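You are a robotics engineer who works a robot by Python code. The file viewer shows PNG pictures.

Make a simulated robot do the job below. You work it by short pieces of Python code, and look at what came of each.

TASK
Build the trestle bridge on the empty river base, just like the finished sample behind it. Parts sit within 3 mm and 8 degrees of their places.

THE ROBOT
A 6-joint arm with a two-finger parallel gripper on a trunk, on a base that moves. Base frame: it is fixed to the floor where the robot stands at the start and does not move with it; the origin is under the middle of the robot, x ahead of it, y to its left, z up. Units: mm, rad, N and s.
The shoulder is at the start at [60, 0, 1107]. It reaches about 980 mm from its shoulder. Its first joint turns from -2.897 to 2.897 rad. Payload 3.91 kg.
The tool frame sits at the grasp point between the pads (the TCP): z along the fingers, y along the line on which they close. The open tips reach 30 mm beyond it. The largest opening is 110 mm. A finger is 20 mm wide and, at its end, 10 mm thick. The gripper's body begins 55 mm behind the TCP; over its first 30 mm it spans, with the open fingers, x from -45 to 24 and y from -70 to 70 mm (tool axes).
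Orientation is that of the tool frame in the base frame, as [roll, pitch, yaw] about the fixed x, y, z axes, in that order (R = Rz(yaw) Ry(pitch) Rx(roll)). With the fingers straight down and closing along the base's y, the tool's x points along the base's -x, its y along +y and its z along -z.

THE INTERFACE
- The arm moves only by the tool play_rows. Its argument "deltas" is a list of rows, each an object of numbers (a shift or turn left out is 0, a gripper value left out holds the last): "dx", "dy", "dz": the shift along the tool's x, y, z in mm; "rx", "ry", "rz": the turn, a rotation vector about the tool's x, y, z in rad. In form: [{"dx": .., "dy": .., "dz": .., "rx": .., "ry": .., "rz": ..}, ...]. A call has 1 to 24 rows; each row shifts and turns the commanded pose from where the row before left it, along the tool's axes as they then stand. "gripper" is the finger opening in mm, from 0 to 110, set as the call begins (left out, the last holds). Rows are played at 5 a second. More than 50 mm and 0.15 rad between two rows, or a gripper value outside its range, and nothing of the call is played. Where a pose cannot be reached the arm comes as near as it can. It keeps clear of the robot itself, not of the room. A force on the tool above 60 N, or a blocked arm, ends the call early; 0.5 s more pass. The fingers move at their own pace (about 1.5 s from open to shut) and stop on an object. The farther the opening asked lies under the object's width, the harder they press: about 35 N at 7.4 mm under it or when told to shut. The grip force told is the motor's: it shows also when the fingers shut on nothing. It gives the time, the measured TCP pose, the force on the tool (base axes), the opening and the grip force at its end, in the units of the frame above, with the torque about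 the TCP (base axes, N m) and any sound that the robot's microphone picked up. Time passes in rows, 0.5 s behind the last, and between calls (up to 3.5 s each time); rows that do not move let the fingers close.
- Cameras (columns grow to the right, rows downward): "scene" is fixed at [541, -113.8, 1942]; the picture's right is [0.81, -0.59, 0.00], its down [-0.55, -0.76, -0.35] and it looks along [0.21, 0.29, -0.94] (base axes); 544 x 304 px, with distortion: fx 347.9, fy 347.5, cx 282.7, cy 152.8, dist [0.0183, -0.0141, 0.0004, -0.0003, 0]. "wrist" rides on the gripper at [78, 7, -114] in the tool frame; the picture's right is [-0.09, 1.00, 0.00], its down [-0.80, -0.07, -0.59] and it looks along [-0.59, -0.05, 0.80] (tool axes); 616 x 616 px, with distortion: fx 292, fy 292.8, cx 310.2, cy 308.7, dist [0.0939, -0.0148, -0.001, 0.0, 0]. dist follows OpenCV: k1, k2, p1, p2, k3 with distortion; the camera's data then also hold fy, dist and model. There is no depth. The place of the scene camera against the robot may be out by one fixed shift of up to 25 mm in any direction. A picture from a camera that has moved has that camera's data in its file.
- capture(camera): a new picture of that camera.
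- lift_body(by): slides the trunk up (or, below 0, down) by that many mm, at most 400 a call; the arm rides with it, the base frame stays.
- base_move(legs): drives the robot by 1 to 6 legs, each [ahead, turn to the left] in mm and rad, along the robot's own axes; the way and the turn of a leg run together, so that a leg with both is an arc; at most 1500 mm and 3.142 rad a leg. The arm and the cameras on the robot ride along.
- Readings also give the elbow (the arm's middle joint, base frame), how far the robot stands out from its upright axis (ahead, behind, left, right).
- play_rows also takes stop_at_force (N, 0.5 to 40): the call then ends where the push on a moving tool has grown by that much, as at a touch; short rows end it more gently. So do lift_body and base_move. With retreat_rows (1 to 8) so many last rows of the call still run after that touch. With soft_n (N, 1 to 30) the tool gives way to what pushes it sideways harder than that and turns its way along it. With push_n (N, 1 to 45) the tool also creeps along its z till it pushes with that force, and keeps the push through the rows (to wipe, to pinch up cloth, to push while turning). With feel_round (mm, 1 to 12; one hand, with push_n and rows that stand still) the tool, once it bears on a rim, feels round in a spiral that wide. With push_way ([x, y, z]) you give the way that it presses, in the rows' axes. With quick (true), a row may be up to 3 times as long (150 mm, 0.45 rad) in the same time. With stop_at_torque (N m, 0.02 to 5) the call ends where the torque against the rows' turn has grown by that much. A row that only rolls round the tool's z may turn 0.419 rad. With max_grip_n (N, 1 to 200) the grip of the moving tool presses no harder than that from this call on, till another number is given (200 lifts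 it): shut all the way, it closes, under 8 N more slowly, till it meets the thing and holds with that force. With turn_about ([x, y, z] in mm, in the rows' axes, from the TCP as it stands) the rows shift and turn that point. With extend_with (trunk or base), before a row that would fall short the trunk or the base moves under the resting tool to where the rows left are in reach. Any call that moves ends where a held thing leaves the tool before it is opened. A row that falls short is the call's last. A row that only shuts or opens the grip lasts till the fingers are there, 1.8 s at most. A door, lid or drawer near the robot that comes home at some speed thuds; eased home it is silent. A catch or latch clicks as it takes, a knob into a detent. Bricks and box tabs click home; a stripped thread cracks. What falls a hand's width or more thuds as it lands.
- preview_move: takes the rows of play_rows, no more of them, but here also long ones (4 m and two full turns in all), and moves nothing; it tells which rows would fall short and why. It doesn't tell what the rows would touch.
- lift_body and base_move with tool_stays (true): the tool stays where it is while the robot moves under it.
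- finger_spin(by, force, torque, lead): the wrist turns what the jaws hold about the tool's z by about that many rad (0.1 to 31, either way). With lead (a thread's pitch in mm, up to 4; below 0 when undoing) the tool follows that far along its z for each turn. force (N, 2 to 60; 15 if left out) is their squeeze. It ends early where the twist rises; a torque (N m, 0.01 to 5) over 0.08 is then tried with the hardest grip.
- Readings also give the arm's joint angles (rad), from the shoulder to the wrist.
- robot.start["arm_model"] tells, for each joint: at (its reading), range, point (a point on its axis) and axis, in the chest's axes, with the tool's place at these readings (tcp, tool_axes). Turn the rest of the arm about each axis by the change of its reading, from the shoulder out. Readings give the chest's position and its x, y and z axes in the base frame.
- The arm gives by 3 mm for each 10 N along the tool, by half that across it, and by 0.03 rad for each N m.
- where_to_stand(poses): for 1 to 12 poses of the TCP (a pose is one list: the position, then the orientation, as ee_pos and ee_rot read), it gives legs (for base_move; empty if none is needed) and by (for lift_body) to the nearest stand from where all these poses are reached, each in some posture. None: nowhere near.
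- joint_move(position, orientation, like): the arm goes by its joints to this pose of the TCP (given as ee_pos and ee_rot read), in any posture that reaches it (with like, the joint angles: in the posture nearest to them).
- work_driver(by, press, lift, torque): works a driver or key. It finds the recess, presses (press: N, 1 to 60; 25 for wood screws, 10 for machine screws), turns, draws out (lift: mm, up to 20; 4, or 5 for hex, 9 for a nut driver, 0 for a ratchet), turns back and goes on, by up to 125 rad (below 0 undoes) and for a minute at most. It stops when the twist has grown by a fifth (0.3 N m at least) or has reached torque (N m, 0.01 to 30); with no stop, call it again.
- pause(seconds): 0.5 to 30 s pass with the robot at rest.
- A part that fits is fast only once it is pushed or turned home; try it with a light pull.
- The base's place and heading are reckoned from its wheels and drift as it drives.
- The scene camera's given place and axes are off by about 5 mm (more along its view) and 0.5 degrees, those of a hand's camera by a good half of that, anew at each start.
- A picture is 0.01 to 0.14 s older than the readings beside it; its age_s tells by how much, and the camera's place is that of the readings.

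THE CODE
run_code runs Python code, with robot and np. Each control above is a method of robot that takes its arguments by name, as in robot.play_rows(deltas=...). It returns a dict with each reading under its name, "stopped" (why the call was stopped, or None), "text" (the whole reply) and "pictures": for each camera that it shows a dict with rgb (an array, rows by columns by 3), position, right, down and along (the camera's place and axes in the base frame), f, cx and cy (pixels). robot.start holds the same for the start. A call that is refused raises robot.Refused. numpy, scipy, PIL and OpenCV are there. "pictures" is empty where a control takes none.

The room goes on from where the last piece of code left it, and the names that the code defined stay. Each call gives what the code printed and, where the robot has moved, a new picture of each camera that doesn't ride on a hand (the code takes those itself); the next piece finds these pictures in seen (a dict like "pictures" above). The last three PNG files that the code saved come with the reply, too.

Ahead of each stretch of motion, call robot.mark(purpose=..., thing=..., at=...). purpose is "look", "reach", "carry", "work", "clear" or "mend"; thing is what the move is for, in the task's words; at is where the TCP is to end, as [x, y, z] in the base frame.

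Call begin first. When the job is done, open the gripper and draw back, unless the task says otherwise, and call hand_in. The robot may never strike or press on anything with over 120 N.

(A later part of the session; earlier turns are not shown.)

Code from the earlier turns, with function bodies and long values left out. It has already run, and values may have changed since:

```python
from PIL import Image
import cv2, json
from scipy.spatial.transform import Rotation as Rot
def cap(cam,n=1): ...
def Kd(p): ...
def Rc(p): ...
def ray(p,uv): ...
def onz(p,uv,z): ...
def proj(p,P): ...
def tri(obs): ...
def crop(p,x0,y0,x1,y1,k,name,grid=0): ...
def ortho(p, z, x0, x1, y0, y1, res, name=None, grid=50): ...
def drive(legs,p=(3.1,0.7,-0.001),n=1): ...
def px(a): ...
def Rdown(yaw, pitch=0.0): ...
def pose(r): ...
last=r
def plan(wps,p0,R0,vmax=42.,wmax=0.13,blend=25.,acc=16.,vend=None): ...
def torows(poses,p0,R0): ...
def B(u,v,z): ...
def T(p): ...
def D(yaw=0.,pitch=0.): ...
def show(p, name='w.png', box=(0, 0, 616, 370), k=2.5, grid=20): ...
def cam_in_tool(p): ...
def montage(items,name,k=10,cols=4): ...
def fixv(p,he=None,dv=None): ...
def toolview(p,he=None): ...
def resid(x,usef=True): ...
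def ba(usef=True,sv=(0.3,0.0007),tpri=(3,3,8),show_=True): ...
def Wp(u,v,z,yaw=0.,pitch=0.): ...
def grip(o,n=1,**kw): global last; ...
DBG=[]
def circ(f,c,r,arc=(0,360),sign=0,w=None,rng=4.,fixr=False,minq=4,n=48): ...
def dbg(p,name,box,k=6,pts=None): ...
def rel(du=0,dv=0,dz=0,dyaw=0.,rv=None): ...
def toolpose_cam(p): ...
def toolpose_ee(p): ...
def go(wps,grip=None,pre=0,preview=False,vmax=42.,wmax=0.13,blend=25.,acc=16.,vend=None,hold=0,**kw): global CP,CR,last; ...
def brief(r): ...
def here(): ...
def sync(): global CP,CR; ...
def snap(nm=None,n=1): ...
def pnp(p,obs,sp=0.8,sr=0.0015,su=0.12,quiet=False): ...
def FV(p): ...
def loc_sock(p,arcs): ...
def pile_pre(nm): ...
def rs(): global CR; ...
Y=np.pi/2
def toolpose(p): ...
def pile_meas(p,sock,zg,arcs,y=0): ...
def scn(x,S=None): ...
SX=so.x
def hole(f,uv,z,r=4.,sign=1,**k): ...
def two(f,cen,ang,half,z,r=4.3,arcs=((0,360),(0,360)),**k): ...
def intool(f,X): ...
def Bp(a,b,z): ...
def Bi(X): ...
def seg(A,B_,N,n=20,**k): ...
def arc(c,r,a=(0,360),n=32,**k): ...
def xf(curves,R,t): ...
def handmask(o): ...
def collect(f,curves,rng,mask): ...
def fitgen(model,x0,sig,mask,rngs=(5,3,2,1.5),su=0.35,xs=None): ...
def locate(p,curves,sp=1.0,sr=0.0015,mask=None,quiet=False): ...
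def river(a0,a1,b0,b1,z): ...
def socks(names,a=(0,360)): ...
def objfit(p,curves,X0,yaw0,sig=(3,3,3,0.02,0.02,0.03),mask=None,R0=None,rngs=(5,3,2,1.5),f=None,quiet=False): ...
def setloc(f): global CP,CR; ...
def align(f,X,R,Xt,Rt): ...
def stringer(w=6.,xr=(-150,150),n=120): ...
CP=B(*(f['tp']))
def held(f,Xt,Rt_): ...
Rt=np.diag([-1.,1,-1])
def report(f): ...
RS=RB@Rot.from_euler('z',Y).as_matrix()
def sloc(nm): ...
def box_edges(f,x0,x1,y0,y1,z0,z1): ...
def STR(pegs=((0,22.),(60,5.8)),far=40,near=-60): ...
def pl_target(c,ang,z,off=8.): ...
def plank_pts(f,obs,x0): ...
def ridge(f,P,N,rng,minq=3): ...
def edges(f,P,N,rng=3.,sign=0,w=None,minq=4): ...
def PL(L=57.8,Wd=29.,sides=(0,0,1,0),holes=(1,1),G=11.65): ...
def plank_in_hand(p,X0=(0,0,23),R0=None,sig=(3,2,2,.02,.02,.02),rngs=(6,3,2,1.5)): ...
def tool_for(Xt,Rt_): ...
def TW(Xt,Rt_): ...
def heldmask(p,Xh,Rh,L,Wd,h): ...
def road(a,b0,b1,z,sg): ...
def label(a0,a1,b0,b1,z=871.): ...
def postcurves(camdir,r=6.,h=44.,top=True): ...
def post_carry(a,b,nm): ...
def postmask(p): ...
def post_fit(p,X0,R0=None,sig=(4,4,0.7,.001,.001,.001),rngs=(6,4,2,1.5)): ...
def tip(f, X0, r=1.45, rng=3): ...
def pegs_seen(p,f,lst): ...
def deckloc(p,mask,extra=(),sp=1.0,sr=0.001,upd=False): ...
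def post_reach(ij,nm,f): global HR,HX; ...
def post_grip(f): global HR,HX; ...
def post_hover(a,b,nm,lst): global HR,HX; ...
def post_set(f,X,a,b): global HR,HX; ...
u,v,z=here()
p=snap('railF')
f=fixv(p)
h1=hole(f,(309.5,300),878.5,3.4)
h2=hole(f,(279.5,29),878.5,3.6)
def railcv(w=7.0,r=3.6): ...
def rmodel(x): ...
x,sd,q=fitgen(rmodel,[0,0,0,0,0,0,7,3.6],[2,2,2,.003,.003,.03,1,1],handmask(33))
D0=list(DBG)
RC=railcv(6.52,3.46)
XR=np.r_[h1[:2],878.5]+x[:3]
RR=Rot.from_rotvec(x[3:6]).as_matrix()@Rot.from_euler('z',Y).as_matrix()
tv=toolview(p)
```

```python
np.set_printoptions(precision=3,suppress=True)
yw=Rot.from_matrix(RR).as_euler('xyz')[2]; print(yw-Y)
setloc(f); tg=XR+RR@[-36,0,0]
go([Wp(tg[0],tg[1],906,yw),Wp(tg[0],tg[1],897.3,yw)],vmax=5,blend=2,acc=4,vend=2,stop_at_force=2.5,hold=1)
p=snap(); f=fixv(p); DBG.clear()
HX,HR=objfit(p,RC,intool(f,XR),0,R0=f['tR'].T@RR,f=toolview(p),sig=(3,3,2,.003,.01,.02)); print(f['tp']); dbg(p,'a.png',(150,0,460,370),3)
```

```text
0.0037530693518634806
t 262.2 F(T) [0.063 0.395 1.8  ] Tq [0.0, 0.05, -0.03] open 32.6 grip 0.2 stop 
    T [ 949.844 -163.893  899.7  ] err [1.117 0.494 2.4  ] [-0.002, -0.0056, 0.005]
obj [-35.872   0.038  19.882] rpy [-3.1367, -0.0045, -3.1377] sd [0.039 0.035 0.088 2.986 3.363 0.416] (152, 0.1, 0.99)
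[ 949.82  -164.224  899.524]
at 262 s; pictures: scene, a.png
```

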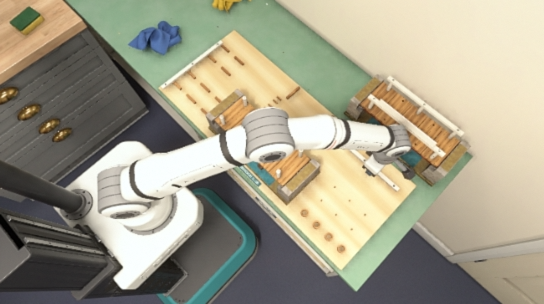

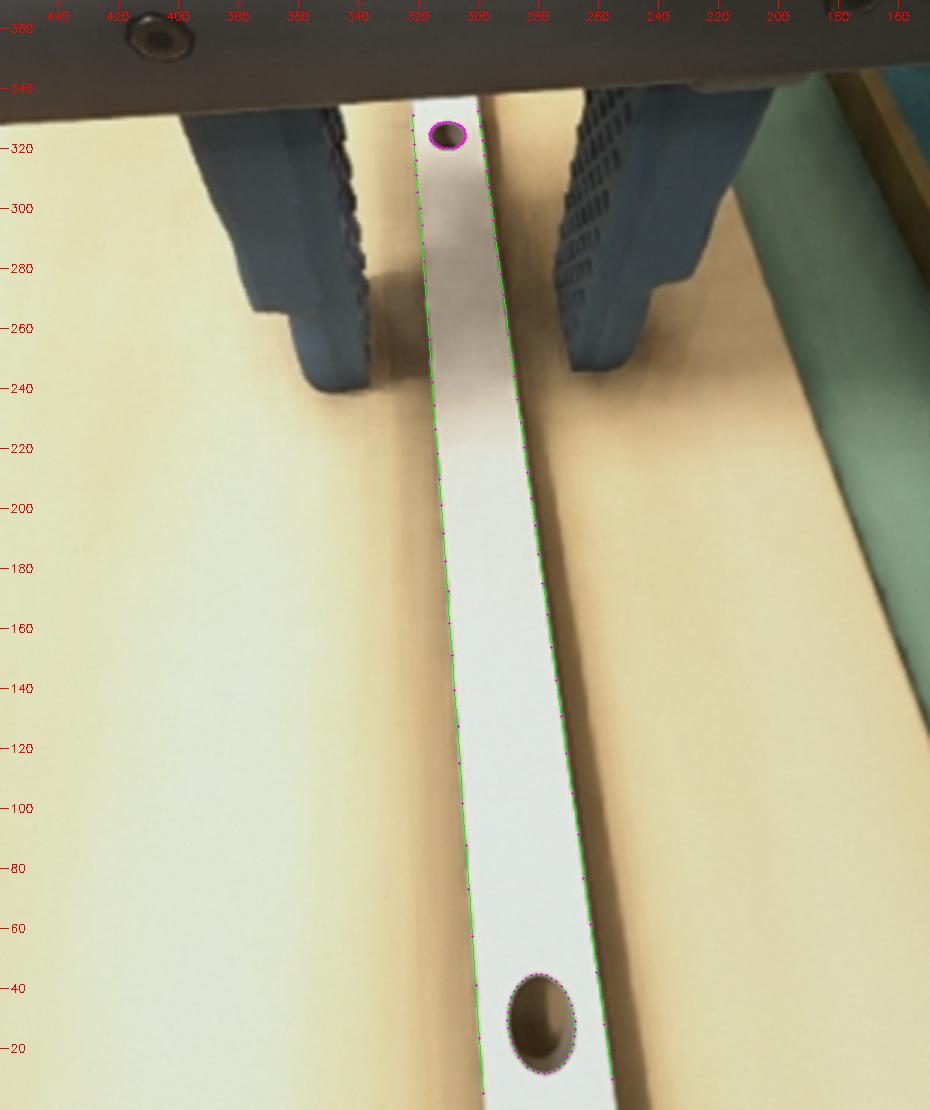

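```python
def rail_fit(p,quiet=False):
    global HX,HR
    HX,HR=objfit(p,RC,HX,0,R0=HR,f=toolview(p),sig=(2,1,1,.002,.02,.02),rngs=(4,3,2,1.5),quiet=quiet)
grip(0,1); assert 9<last['opening']<14 and last['grasp_force']>10
p=snap(); DBG.clear(); rail_fit(p); f=fixv(p); setloc(f); CP=CP-[0,0,0.6]
tt=TW(Bp(46.2,-0.2,1016.4),RS)
robot.mark(purpose='carry',thing='first handrail onto the far posts',at=tt[0].tolist())
go([rel(0,0,28)],vmax=10,acc=3,vend=6,hold=1)
p=snap(); DBG.clear(); rail_fit(p); dbg(p,'a.png',(150,0,460,370),3)
```

```text
t 263.0 F(T) [-2.669 -1.499  3.   ] Tq [0.07, 0.12, 0.03] open 12.1 grip 34.7 stop 
    ['mean force: [-2.05, -0.4, 2.62]']
obj [-36.043  -0.023  19.605] rpy [-3.1367, -0.0022, -3.1344] sd [0.042 0.049 0.095 1.998 3.578 0.532] (113, 0.07, 1.0)
t 264.4 F(T) [-0.454 -0.94  -0.6  ] Tq [-0.04, -0.05, -0.03] open 12.0 grip 35.4 stop 
    T [ 949.671 -164.979  926.5  ] err [ 1.617 -0.156  0.931] [-0.0016, -0.007, -0.001]
obj [-36.154   0.05   19.738] rpy [-3.1367, -0.0102, -3.1356] sd [0.041 0.05  0.092 1.998 3.746 0.551] (112, 0.11, 1.0)
at 264 s; pictures: scene, a.png
```

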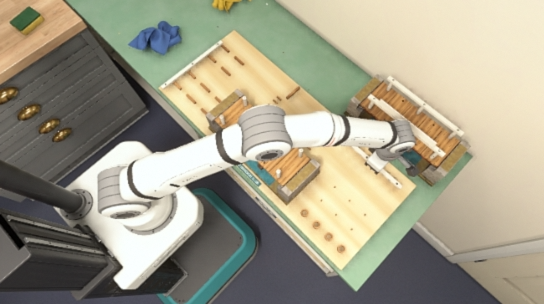

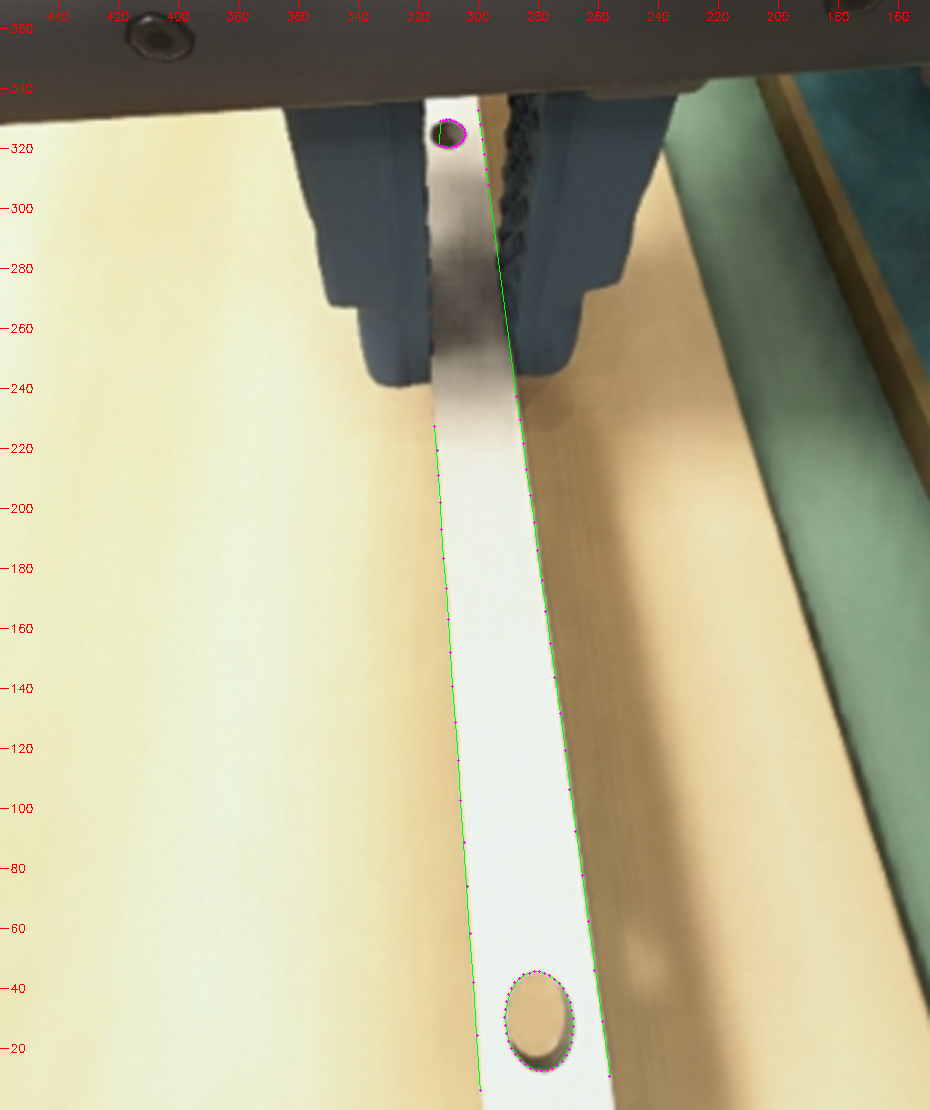

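```python
u,v,z=here()
w=lambda a,b,z: TW(Bp(a,b,z),RS)
go([Wp(u-8,v+15,985,Y),Wp(885,-70,1068,Y),w(60,-25,1050),w(46.2,-0.2,1048),w(46.2,-0.2,1033)],vmax=34,acc=10,blend=16,vend=5,hold=2)
p=snap('railF_h'); DBG.clear(); rail_fit(p)
mk=heldmask(p,HX,HR,136,7,8); f=deckloc(p,mk); X,R=held(f,HX,HR); print(Bi(X),Rot.from_matrix(RS.T@R).as_euler('xyz'))
dbg(p,'a.png',(0,0,616,370),2.5)
```

```text
t 268.2 F(T) [ 0.067 -0.213 -1.1  ] Tq [0.0, 0.01, -0.01] open 12.0 grip 34.9 stop 
    ['mean force: [0.21, 0.26, -0.45]']
    T [ 786.665   92.577 1050.5  ] err [-0.143 -0.79  -1.869] [-0.0052, -0.0036, -0.0036]
obj [-36.088   0.119  19.657] rpy [-3.1368, -0.0089, -3.1374] sd [0.044 0.05  0.094 1.998 3.929 0.577] (109, 0.11, 0.97)
loc [-0.81   0.276  0.923  0.506  0.007  0.275] sd [0.266 0.273 0.21  0.918 0.932 0.893] (315, 0.08, 0.97) tp [ 785.871   93.466 1051.548] 
  planks [  -0.66  -119.937    1.374  -59.944    0.68    -0.062    1.566   61.256
   -0.6    120.9  ]
[  45.365   -0.229 1032.136] [-0.003  0.002 -0.001]
at 268 s; pictures: scene, a.png
```

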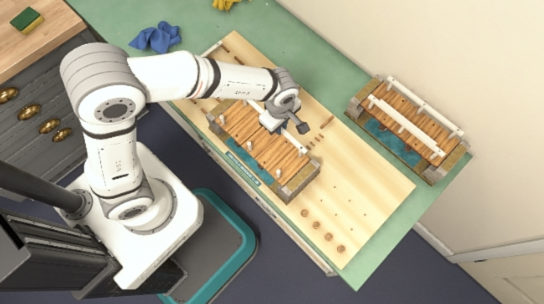

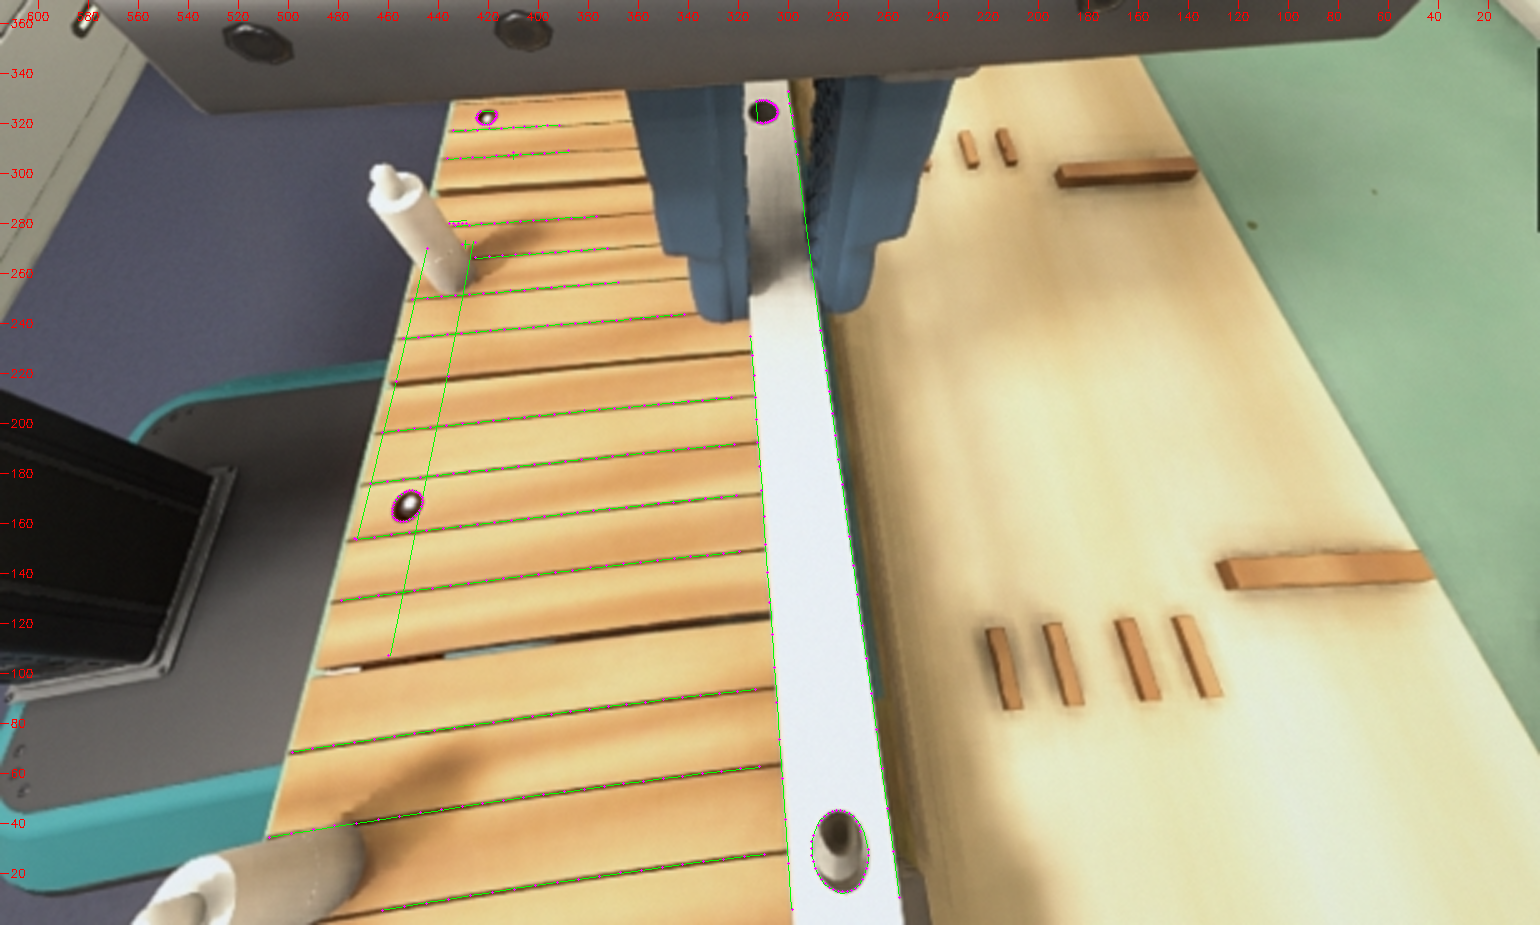

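```python
def postov(f,a,b):
    for z,r in((1008.4,5.9),(1008.4,2.5),(1013.5,2.5),(1016.5,1.2),(964.4,5.9)):
        DBG.append((np.zeros((0,2)),proj(f,arc(Bp(a,b,z),r)[0])))
show(p,'a.png',(255,5,305,55),12,10)
DBG.clear(); postov(f,46.1,-120.2); dbg(p,'b.png',(255,5,305,55),12)
postov(f,-46,0); dbg(p,'c.png',(410,240,480,315),9)
montage(['a.png','b.png'],'m.png') if False else None
```

```text
at 268 s; pictures: a.png, b.png, c.png
```

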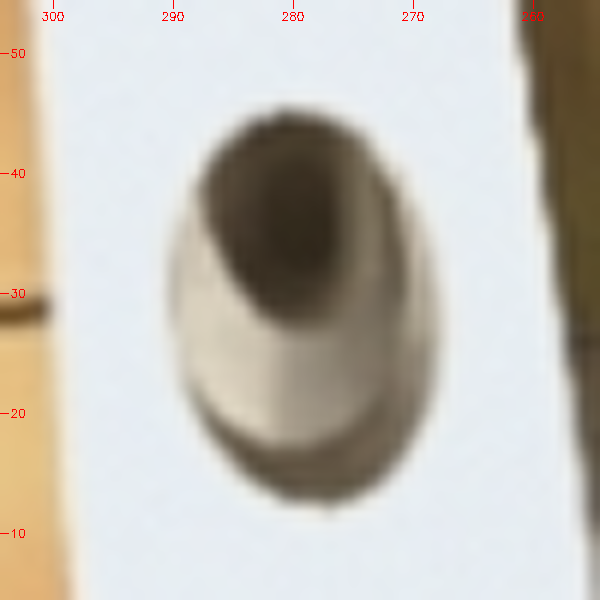

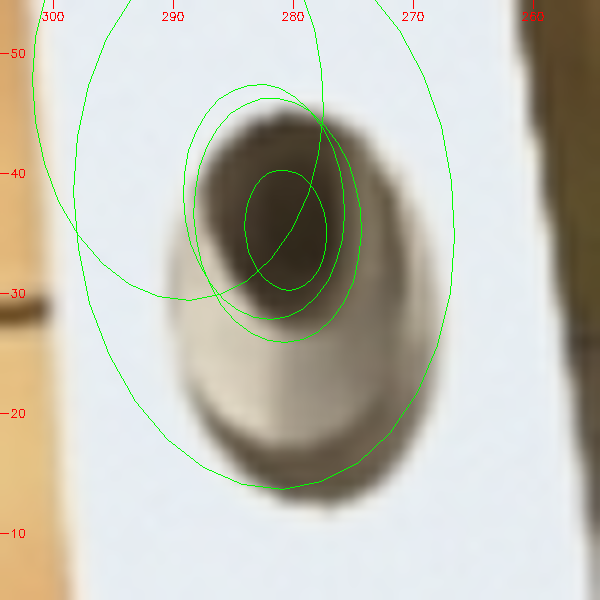

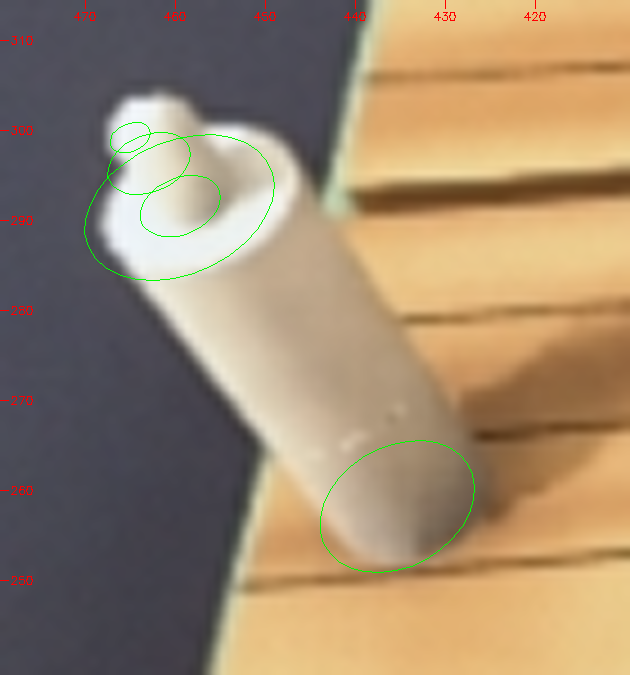

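```python
def rail_look(nm=None):
    p=snap(nm); DBG.clear(); rail_fit(p); mk=heldmask(p,HX,HR,136,7,8); f=deckloc(p,mk); X,R=held(f,HX,HR)
    print('rail',Bi(X),Rot.from_matrix(RS.T@R).as_euler('xyz'),'ends',Bi(X-120*R[:,0]),Bi(X+120*R[:,0])); DBG.clear(); return p,f,X,R
setloc(f)
w1=align(f,X,R,Bp(46.4,-0.15,1027.5),RS); w2=align(f,X,R,Bp(46.4,-0.15,1013.4),RS)
go([w1,w2],vmax=3.5,blend=1,acc=3,stop_at_force=6,hold=1)
p,f,X,R=rail_look('railF_s'); show(p,'a.png',(0,0,616,370),2.5); show(p,'b.png',(255,5,305,55),8,10); show(p,'c.png',(290,305,330,345),10,10)
```

```text
t 270.3 F(T) [ 0.395 -0.063  1.8  ] Tq [-0.01, 0.02, -0.03] open 12.0 grip 34.9 stop stopped in row 8: the force on the tool changed by as much as was aske
    T [ 786.894   92.743 1037.1  ] err [-0.12  -0.767  0.   ] [-0.0069, 0.0012, 0.0072]
obj [-36.107   0.053  19.713] rpy [-3.1369, -0.0128, -3.1373] sd [0.04  0.052 0.097 1.998 3.894 0.584] (113, 0.1, 0.97)
loc [ 0.067  1.127  0.271  0.207 -0.195  0.022] sd [0.353 0.271 0.188 0.924 0.952 0.908] (271, 0.07, 0.99) tp [ 787.504   93.802 1037.352] 
  planks [  -0.66  -120.159    1.631  -60.164    0.68    -0.248    1.3     61.129
   -0.6    120.9  ]
rail [  46.654    0.025 1017.715] [0.001 0.011 0.008] ends [  47.568 -119.964 1018.999] [  45.741  120.015 1016.43 ]
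at 270 s; pictures: scene, a.png, b.png, c.png
```

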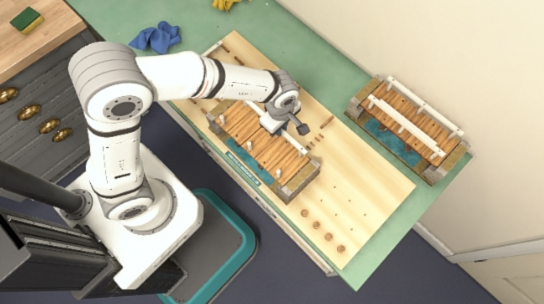

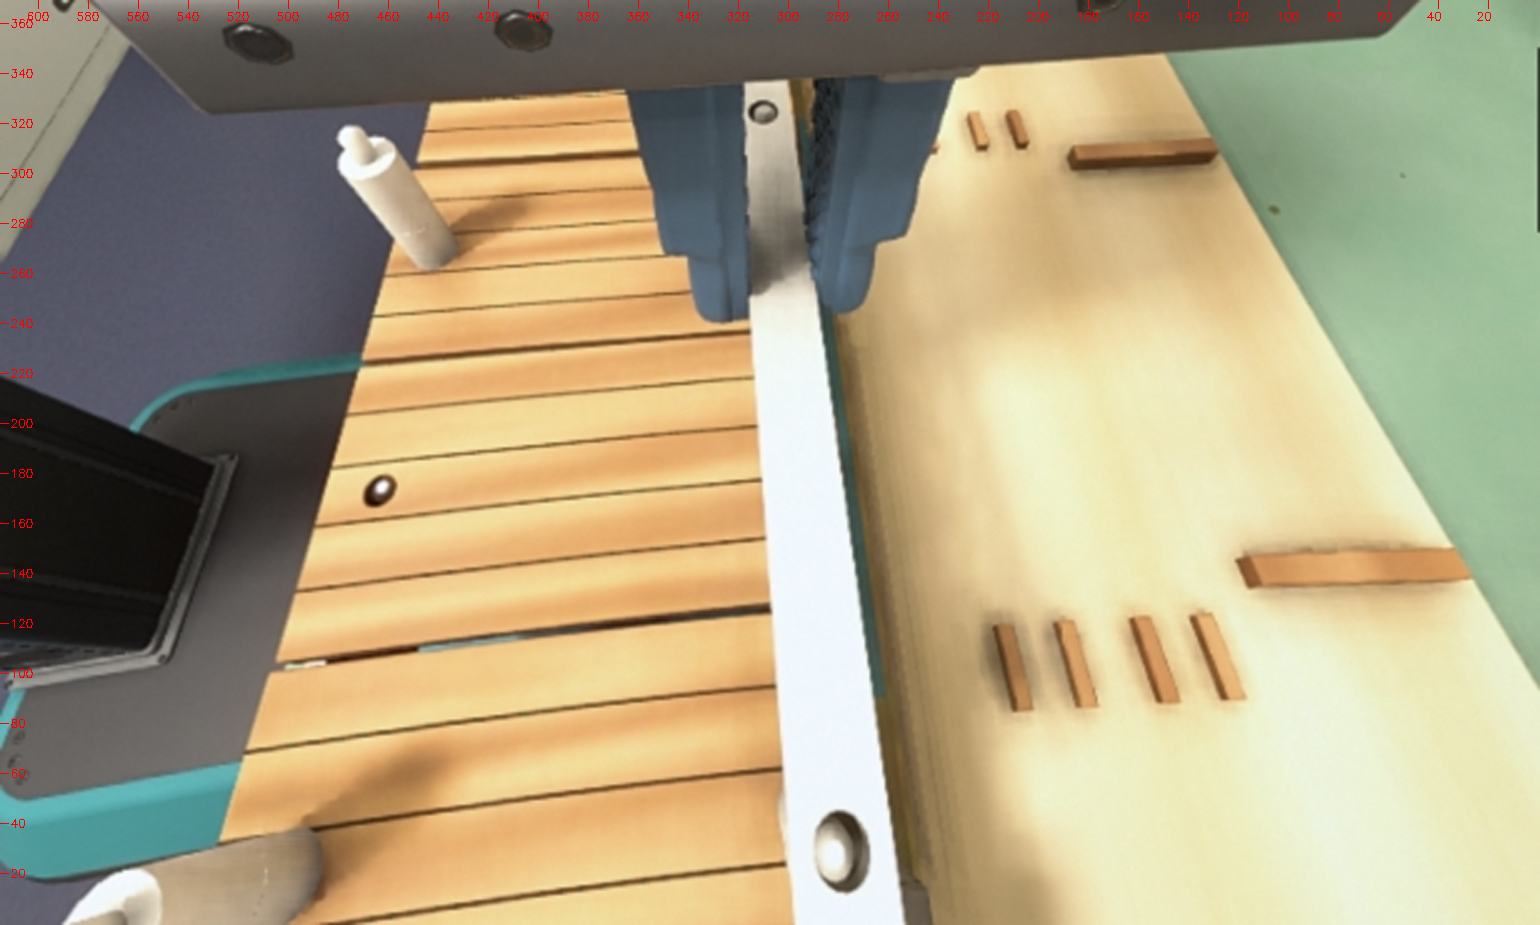

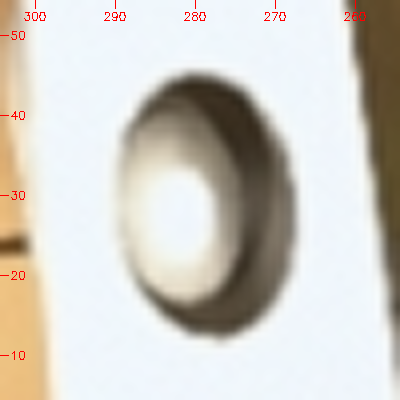

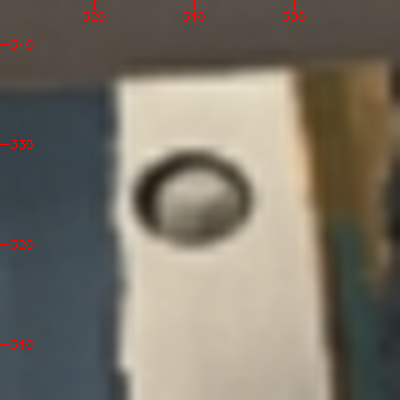

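```python
sc=scn(SX,cap('scene',8))
im=cv2.resize(sc['rgb'][0:170,60:300].astype(np.uint8),None,fx=5,fy=5,interpolation=cv2.INTER_CUBIC)
for q in [(665,543,886),(785,543,886),(905,543,886),(749,543,886),(749,615,886),(660,615,886)]:
    uv=proj(sc,np.array(q,float)); cv2.circle(im,(int((uv[0]-60+.5)*5),int((uv[1]+.5)*5)),4,(255,0,0),1)
Image.fromarray(im).save('a.png')
for uv in [(95,70),(130,120),(70,30)]: print(uv,onz(sc,uv,900))
u,v,z=here()
go([Wp(u,v,1065,Y),Wp(768,340,1058,Y*0.4),Wp(749,543,1000),Wp(749,543,932)],blend=18,vend=8,preview=True)
```

```text
(95, 70) [523.902 748.968 900.   ]
(130, 120) [496.044 504.635 900.   ]
(70, 30) [556.419 958.4   900.   ]
18 rows
every row is in reach
at 270 s; pictures: scene, a.png
```

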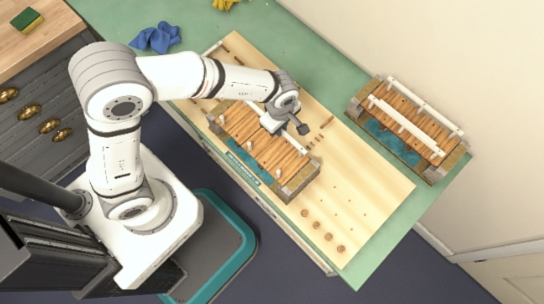

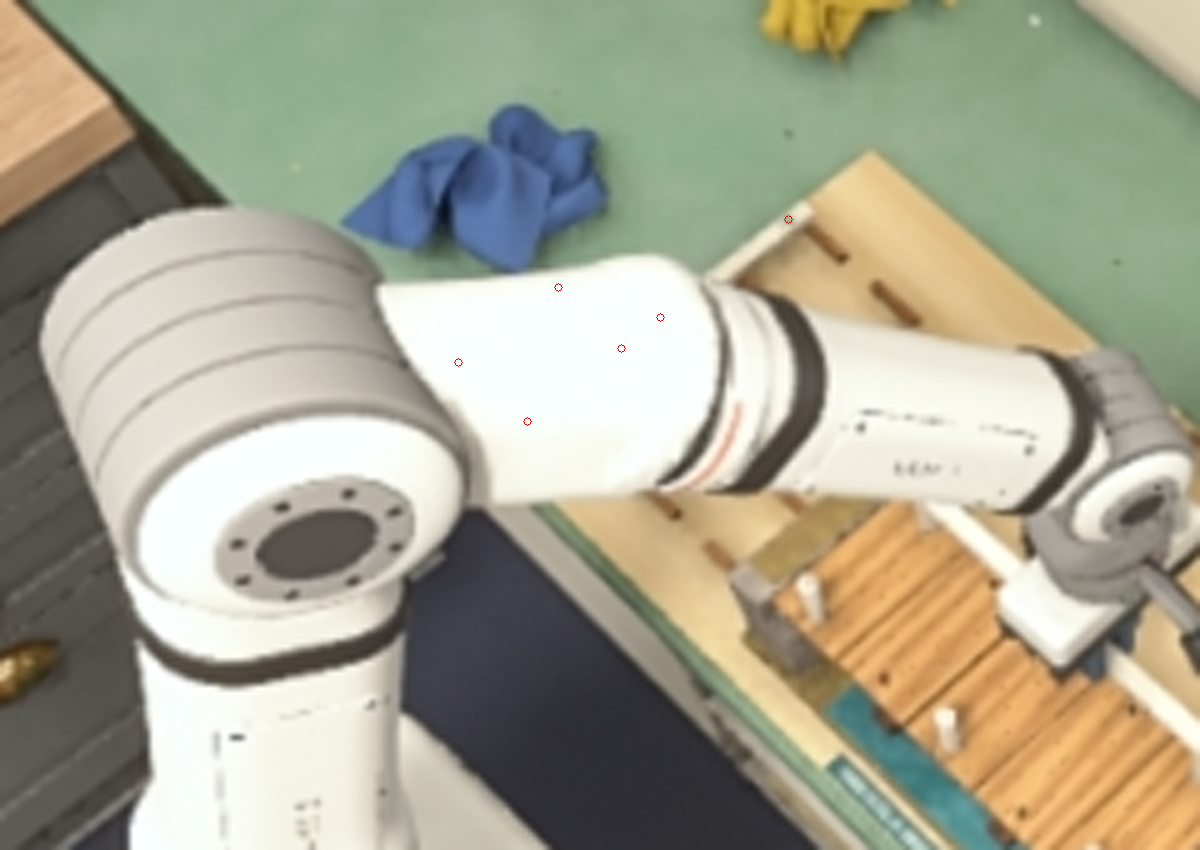

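```python
setloc(f); u,v,z=here()
robot.mark(purpose='reach',thing='second handrail',at=B(749,543,906).tolist())
go([Wp(u,v,1070,Y),Wp(768,340,1062,Y*0.4),Wp(749,543,1000),Wp(749,543,934)],grip=32,pre=2,blend=18,vend=8,hold=2)
p=snap('railL'); f=fixv(p); show(p,'a.png',(60,0,560,370),3)
```

```text
t 275.5 F(T) [-0.458 -0.332  0.5  ] Tq [0.02, -0.02, 0.03] open 31.8 grip 0.0 stop 
    ['mean force: [-0.26, 0.04, -0.2]']
    T [749.322 542.051 933.3  ] err [ 0.322 -0.949 -0.7  ] [0.0016, 0.001, 0.0046]
at 276 s; pictures: scene, a.png
```

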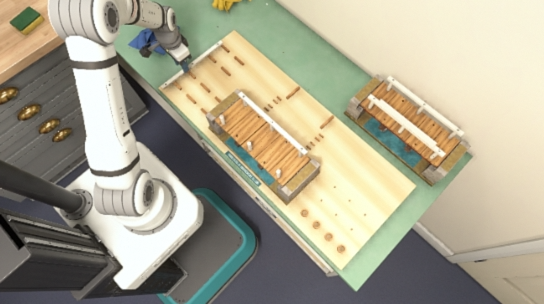

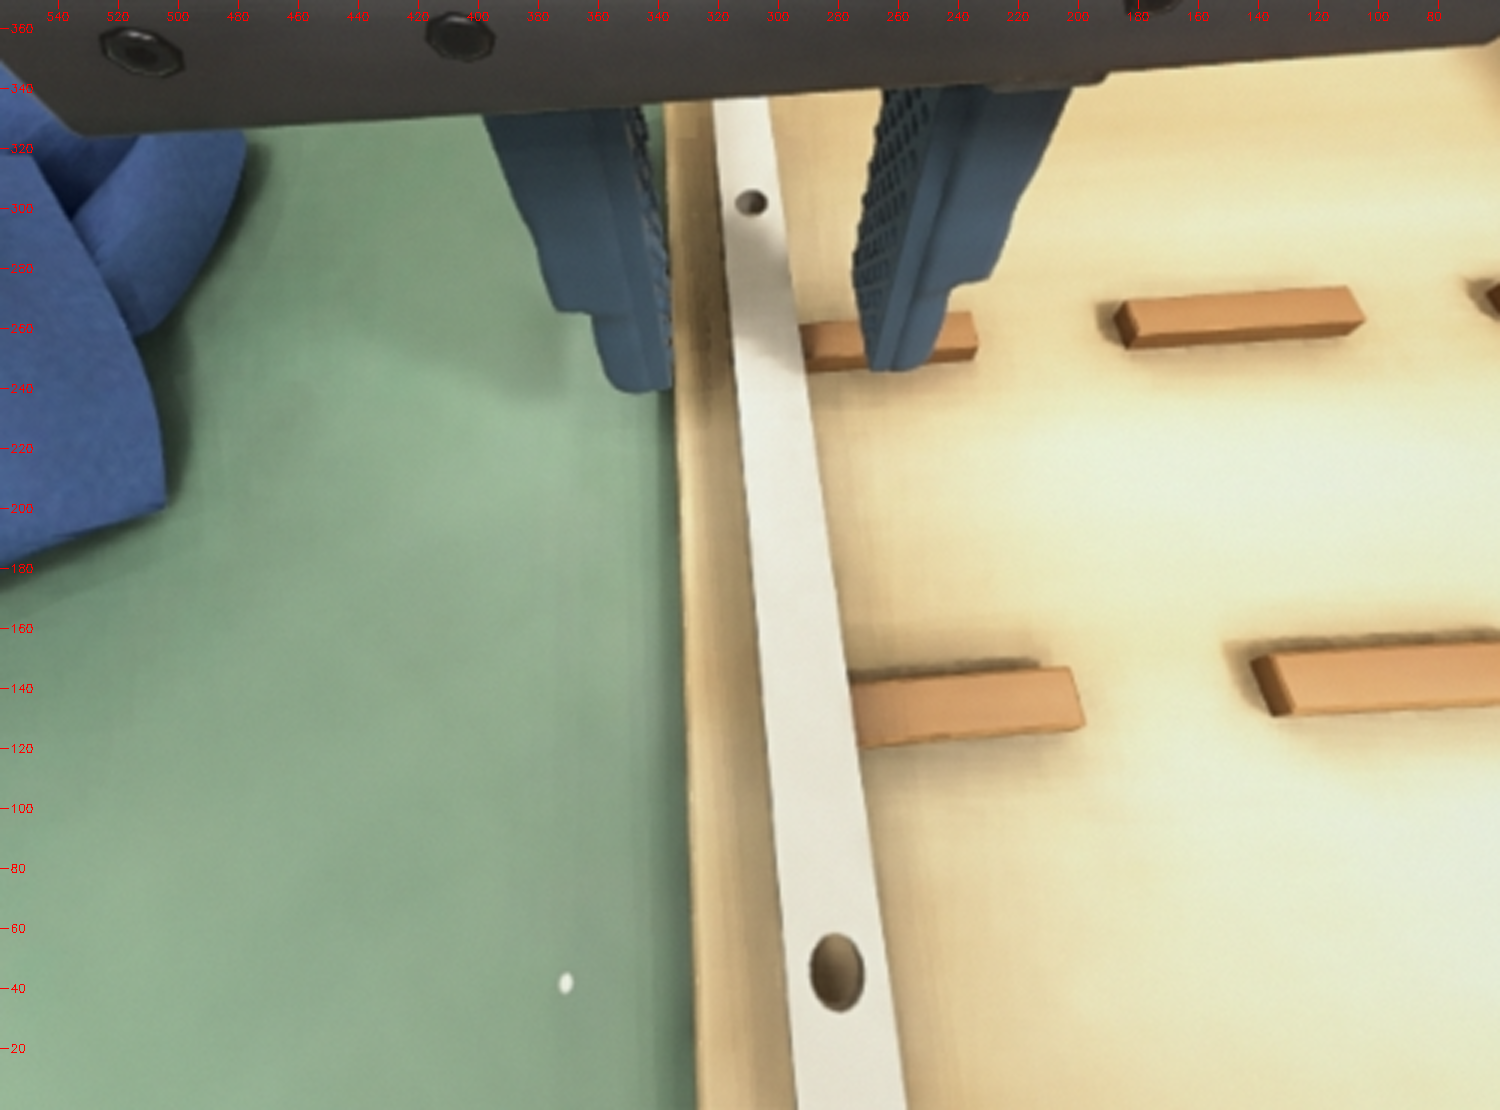

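```python
DBG.clear()
h1=hole(f,(309,302),886.5,3.46); h2=hole(f,(280.5,45.5),886.5,3.46); print(h1,h2,np.linalg.norm(h1[:2]-h2[:2]))
XR,RR=objfit(p,RC,np.r_[h1[:2],886.5],0,f=f,sig=(3,3,3,.003,.003,.03))
print(intool(f,XR),f['tp'])
for uv in [(236,265),(233.5,255),(235,250),(203,147),(198,127)]: print(uv,onz(f,uv,XR[2]-8.2),onz(f,uv,XR[2]-16.4))
dbg(p,'a.png',(180,0,380,340),3.5)
```

```text
[787.827 540.814 886.5     3.41    0.042   1.   ] [667.181 539.689 886.5     3.508   0.016   1.   ] 120.6508179879903
obj [787.236 540.867 887.324] rpy [0.0001, 0.0004, 0.0093] sd [0.031 0.034 0.098 2.989 2.598 0.395] (160, 0.09, 0.99)
[-37.725  -0.789  45.01 ] [749.488 541.407 932.318]
(236, 265) [761.494 497.346 879.124] [765.658 494.705 870.924]
(233.5, 255) [754.728 497.441 879.124] [758.554 494.805 870.924]
(235, 250) [751.58  499.121 879.124] [755.248 496.57  870.924]
(203, 147) [698.394 496.895 879.124] [699.397 494.232 870.924]
(198, 127) [690.567 497.161 879.124] [691.178 494.512 870.924]
at 276 s; pictures: a.png
```

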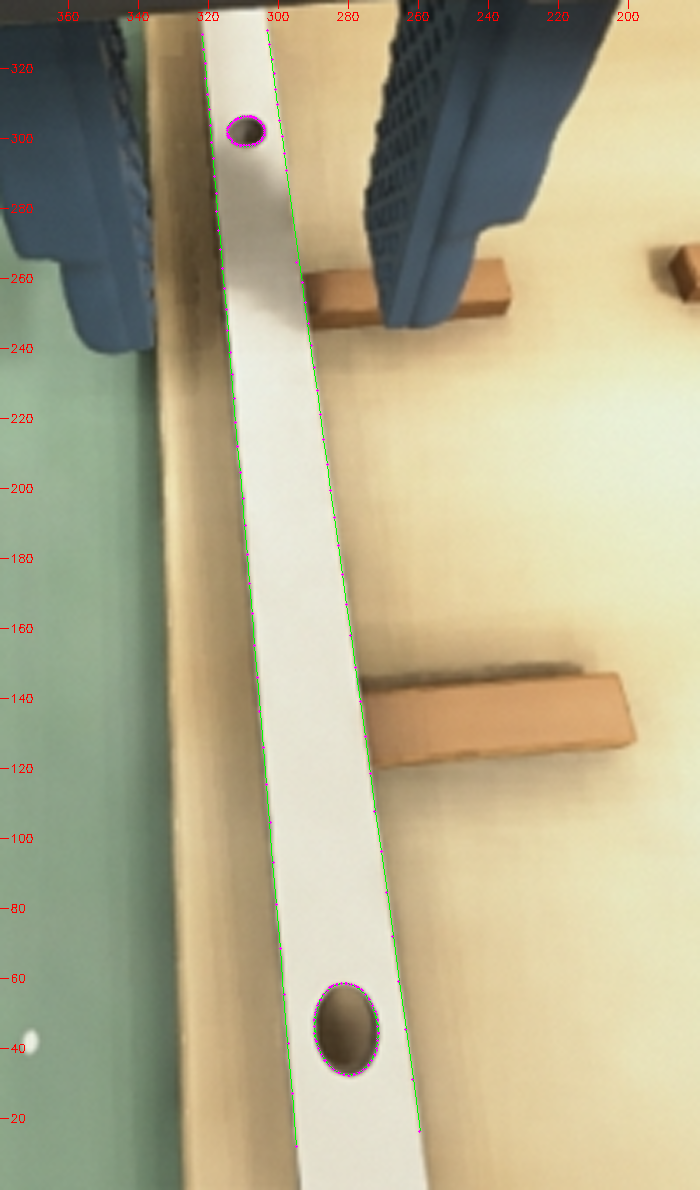

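```python
yw=Rot.from_matrix(RR).as_euler('xyz')[2]
setloc(f); tg=XR+RR@[-36,0,0]
go([Wp(tg[0],tg[1],914,yw),Wp(tg[0],tg[1],905.6,yw)],vmax=5,blend=2,acc=4,vend=2,stop_at_force=2.5,hold=1)
p=snap(); f=fixv(p); DBG.clear()
HX,HR=objfit(p,RC,intool(f,XR),0,R0=f['tR'].T@RR,f=toolview(p),sig=(3,3,2,.003,.01,.02)); print(f['tp']); dbg(p,'a.png',(150,0,460,370),3)
```

```text
t 277.3 F(T) [0.671 0.399 1.4  ] Tq [-0.01, 0.01, 0.0] open 31.7 grip 0.0 stop 
    T [750.377 541.68  906.3  ] err [-0.861  1.147  0.7  ] [0.0016, 0.001, -0.0047]
obj [-35.579  -0.559  19.71 ] rpy [3.1404, -0.0035, 3.1378] sd [0.045 0.035 0.089 2.985 3.778 0.467] (145, 0.12, 0.99)
[751.406 541.637 906.438]
at 277 s; pictures: scene, a.png
```

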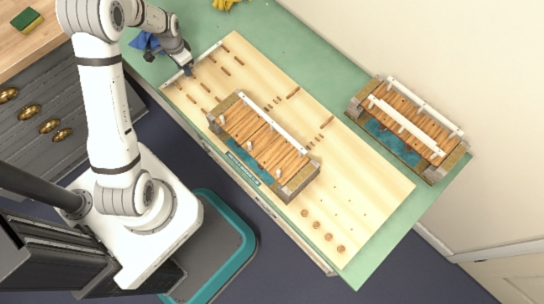

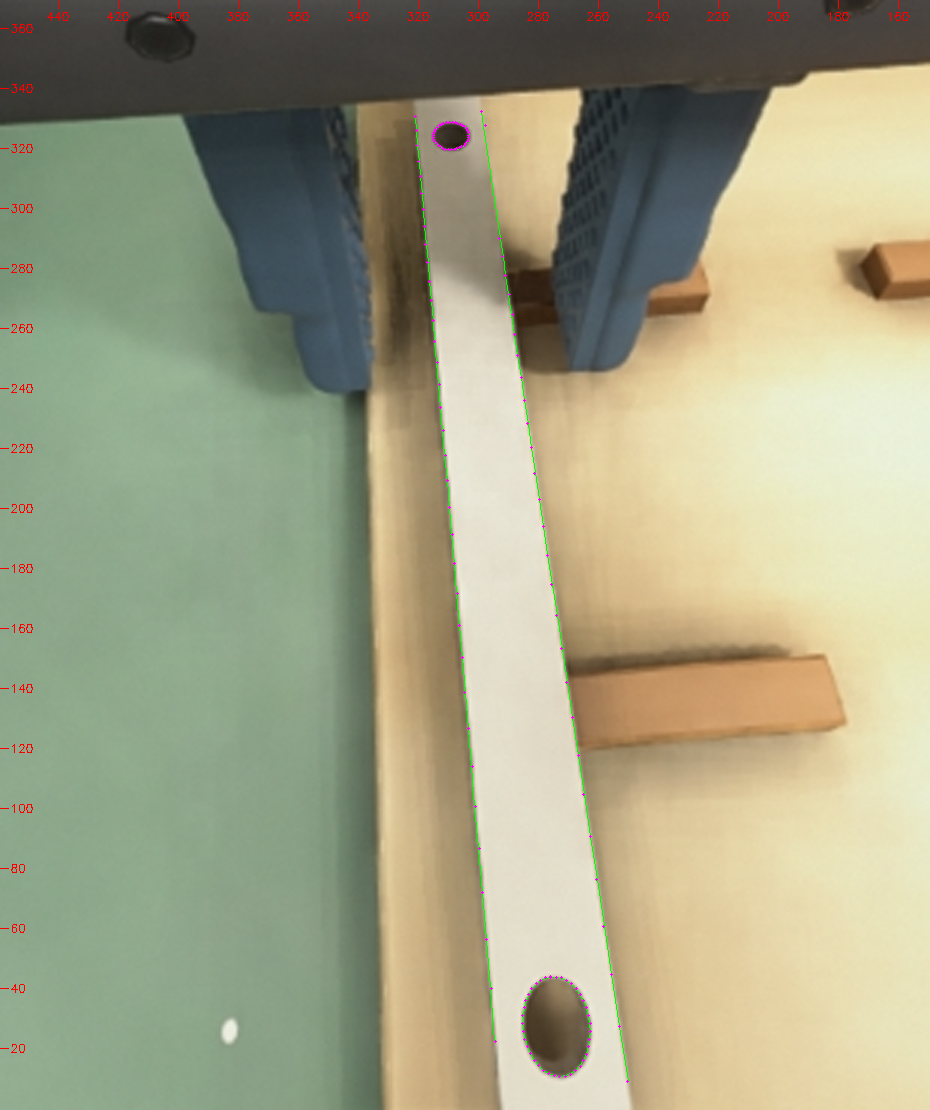

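```python
grip(0,1); assert 9<last['opening']<14 and last['grasp_force']>10
HX[1]=0.05; HR=Rot.from_euler('xyz',[-3.1387,-0.0035,-3.137]).as_matrix()
p=snap(); DBG.clear(); rail_fit(p); f=fixv(p); setloc(f); CP=CP-[0,0,0.4]
tt=TW(Bp(-45.8,-0.1,1016.4),RS)
robot.mark(purpose='carry',thing='second handrail onto the near posts',at=tt[0].tolist())
go([rel(0,0,28)],vmax=10,acc=3,vend=6,hold=1)
p=snap(); DBG.clear(); rail_fit(p); dbg(p,'a.png',(150,0,460,370),3)
w=lambda a,b,z: TW(Bp(a,b,z),RS)
u,v,z=here()
wps=[Wp(u,v-5,995,0.03),Wp(732,440,1068,Y*0.45),w(-45.8,70,1052),w(-45.8,-0.1,1048),w(-45.8,-0.1,1033)]
go(wps,vmax=34,acc=10,blend=16,vend=5,preview=True)
```

```text
t 278.1 F(T) [ 0.166 -0.229  1.3  ] Tq [-0.02, -0.06, 0.0] open 11.8 grip 35.0 stop 
    ['mean force: [0.06, -0.17, 0.28]']
obj [-35.448   0.151  19.725] rpy [-3.1386, -0.0063, -3.1392] sd [0.05  0.058 0.101 1.998 4.214 0.631] (103, 0.11, 0.99)
t 279.5 F(T) [-0.525 -0.119 -1.4  ] Tq [0.02, -0.04, 0.02] open 11.8 grip 34.9 stop 
    T [750.298 541.187 934.9  ] err [-1.274 -0.509  0.86 ] [0.0002, 0.0011, -0.0]
obj [-35.45    0.177  19.737] rpy [-3.1385, -0.0063, -3.1395] sd [0.053 0.062 0.103 1.998 4.522 0.673] (103, 0.17, 0.89)
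23 rows
every row is in reach
at 280 s; pictures: scene, a.png
```

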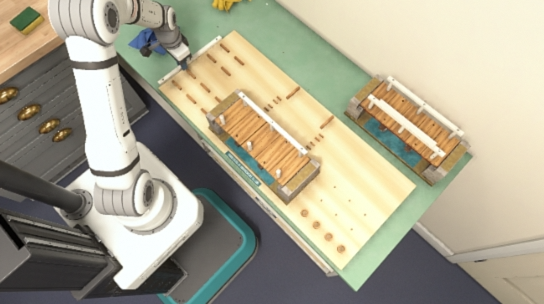

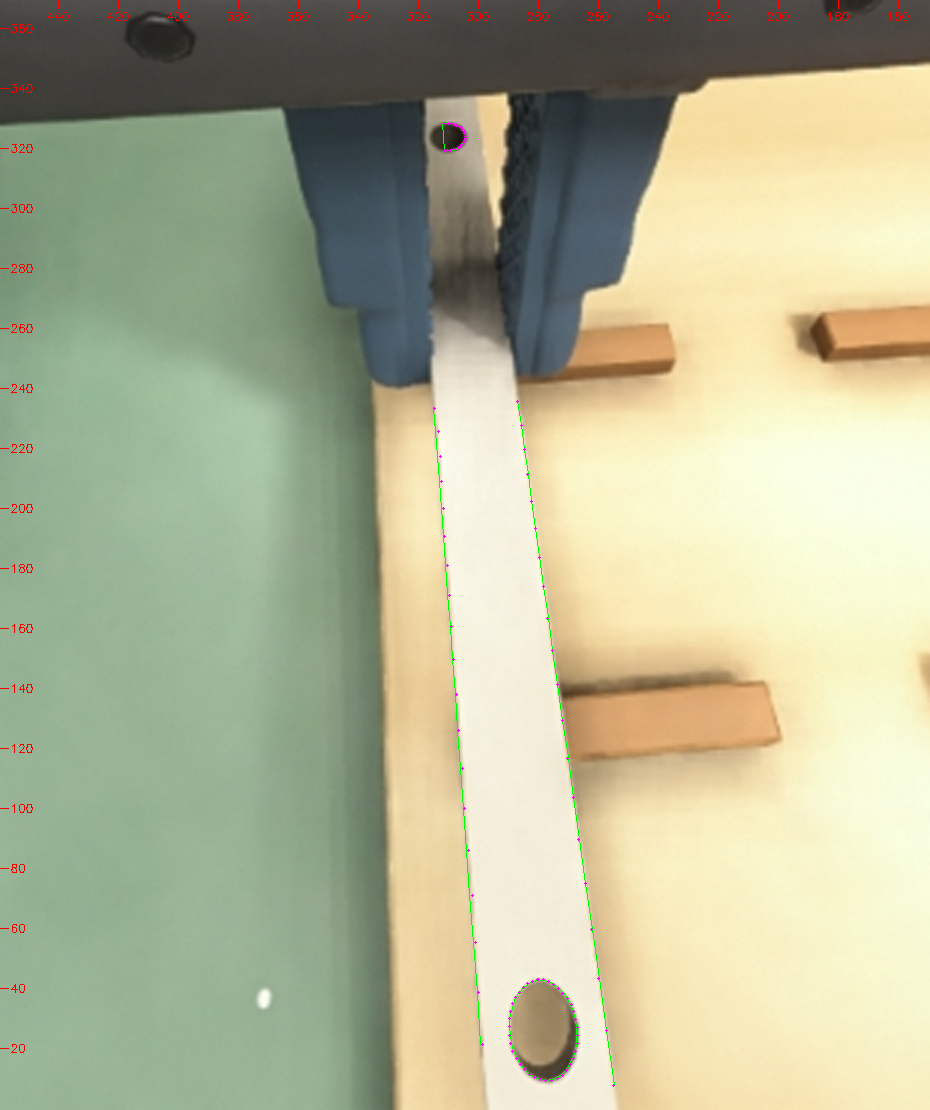

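```python
go(wps,vmax=34,acc=10,blend=16,vend=5,hold=2)
p=snap('railL_h'); DBG.clear(); rail_fit(p)
mk=heldmask(p,HX,HR,136,7,8); f=deckloc(p,mk); X,R=held(f,HX,HR); print(Bi(X),Rot.from_matrix(RS.T@R).as_euler('xyz'))
dbg(p,'a.png',(0,0,616,370),2.5)
DBG.clear(); postov(f,-45.8,-120.1); dbg(p,'b.png',(255,5,305,55),12)
```

```text
t 284.9 F(T) [-0.245 -0.265  0.1  ] Tq [-0.01, 0.03, -0.04] open 11.8 grip 34.7 stop 
    ['mean force: [0.02, 0.0, -0.56]']
    T [ 694.706   93.76  1054.   ] err [-0.12  -0.091  1.485] [-0.0013, 0.0047, 0.0004]
obj [-35.496   0.226  19.723] rpy [-3.1386, -0.0065, -3.1402] sd [0.044 0.049 0.101 1.998 3.769 0.573] (108, 0.07, 0.98)
loc [-0.874  1.097  0.81   0.381  0.923 -0.324] sd [0.176 0.167 0.183 0.889 0.926 0.721] (347, 0.08, 0.99) tp [ 693.791   94.12  1054.662] 
  planks [  -0.661 -120.214    0.474  -60.135    0.68    -0.186    0.563   61.168
   -0.6    120.9  ]
[ -46.948    0.18  1035.091] [ 0.006  0.002 -0.001]
at 285 s; pictures: scene, a.png, b.png
```

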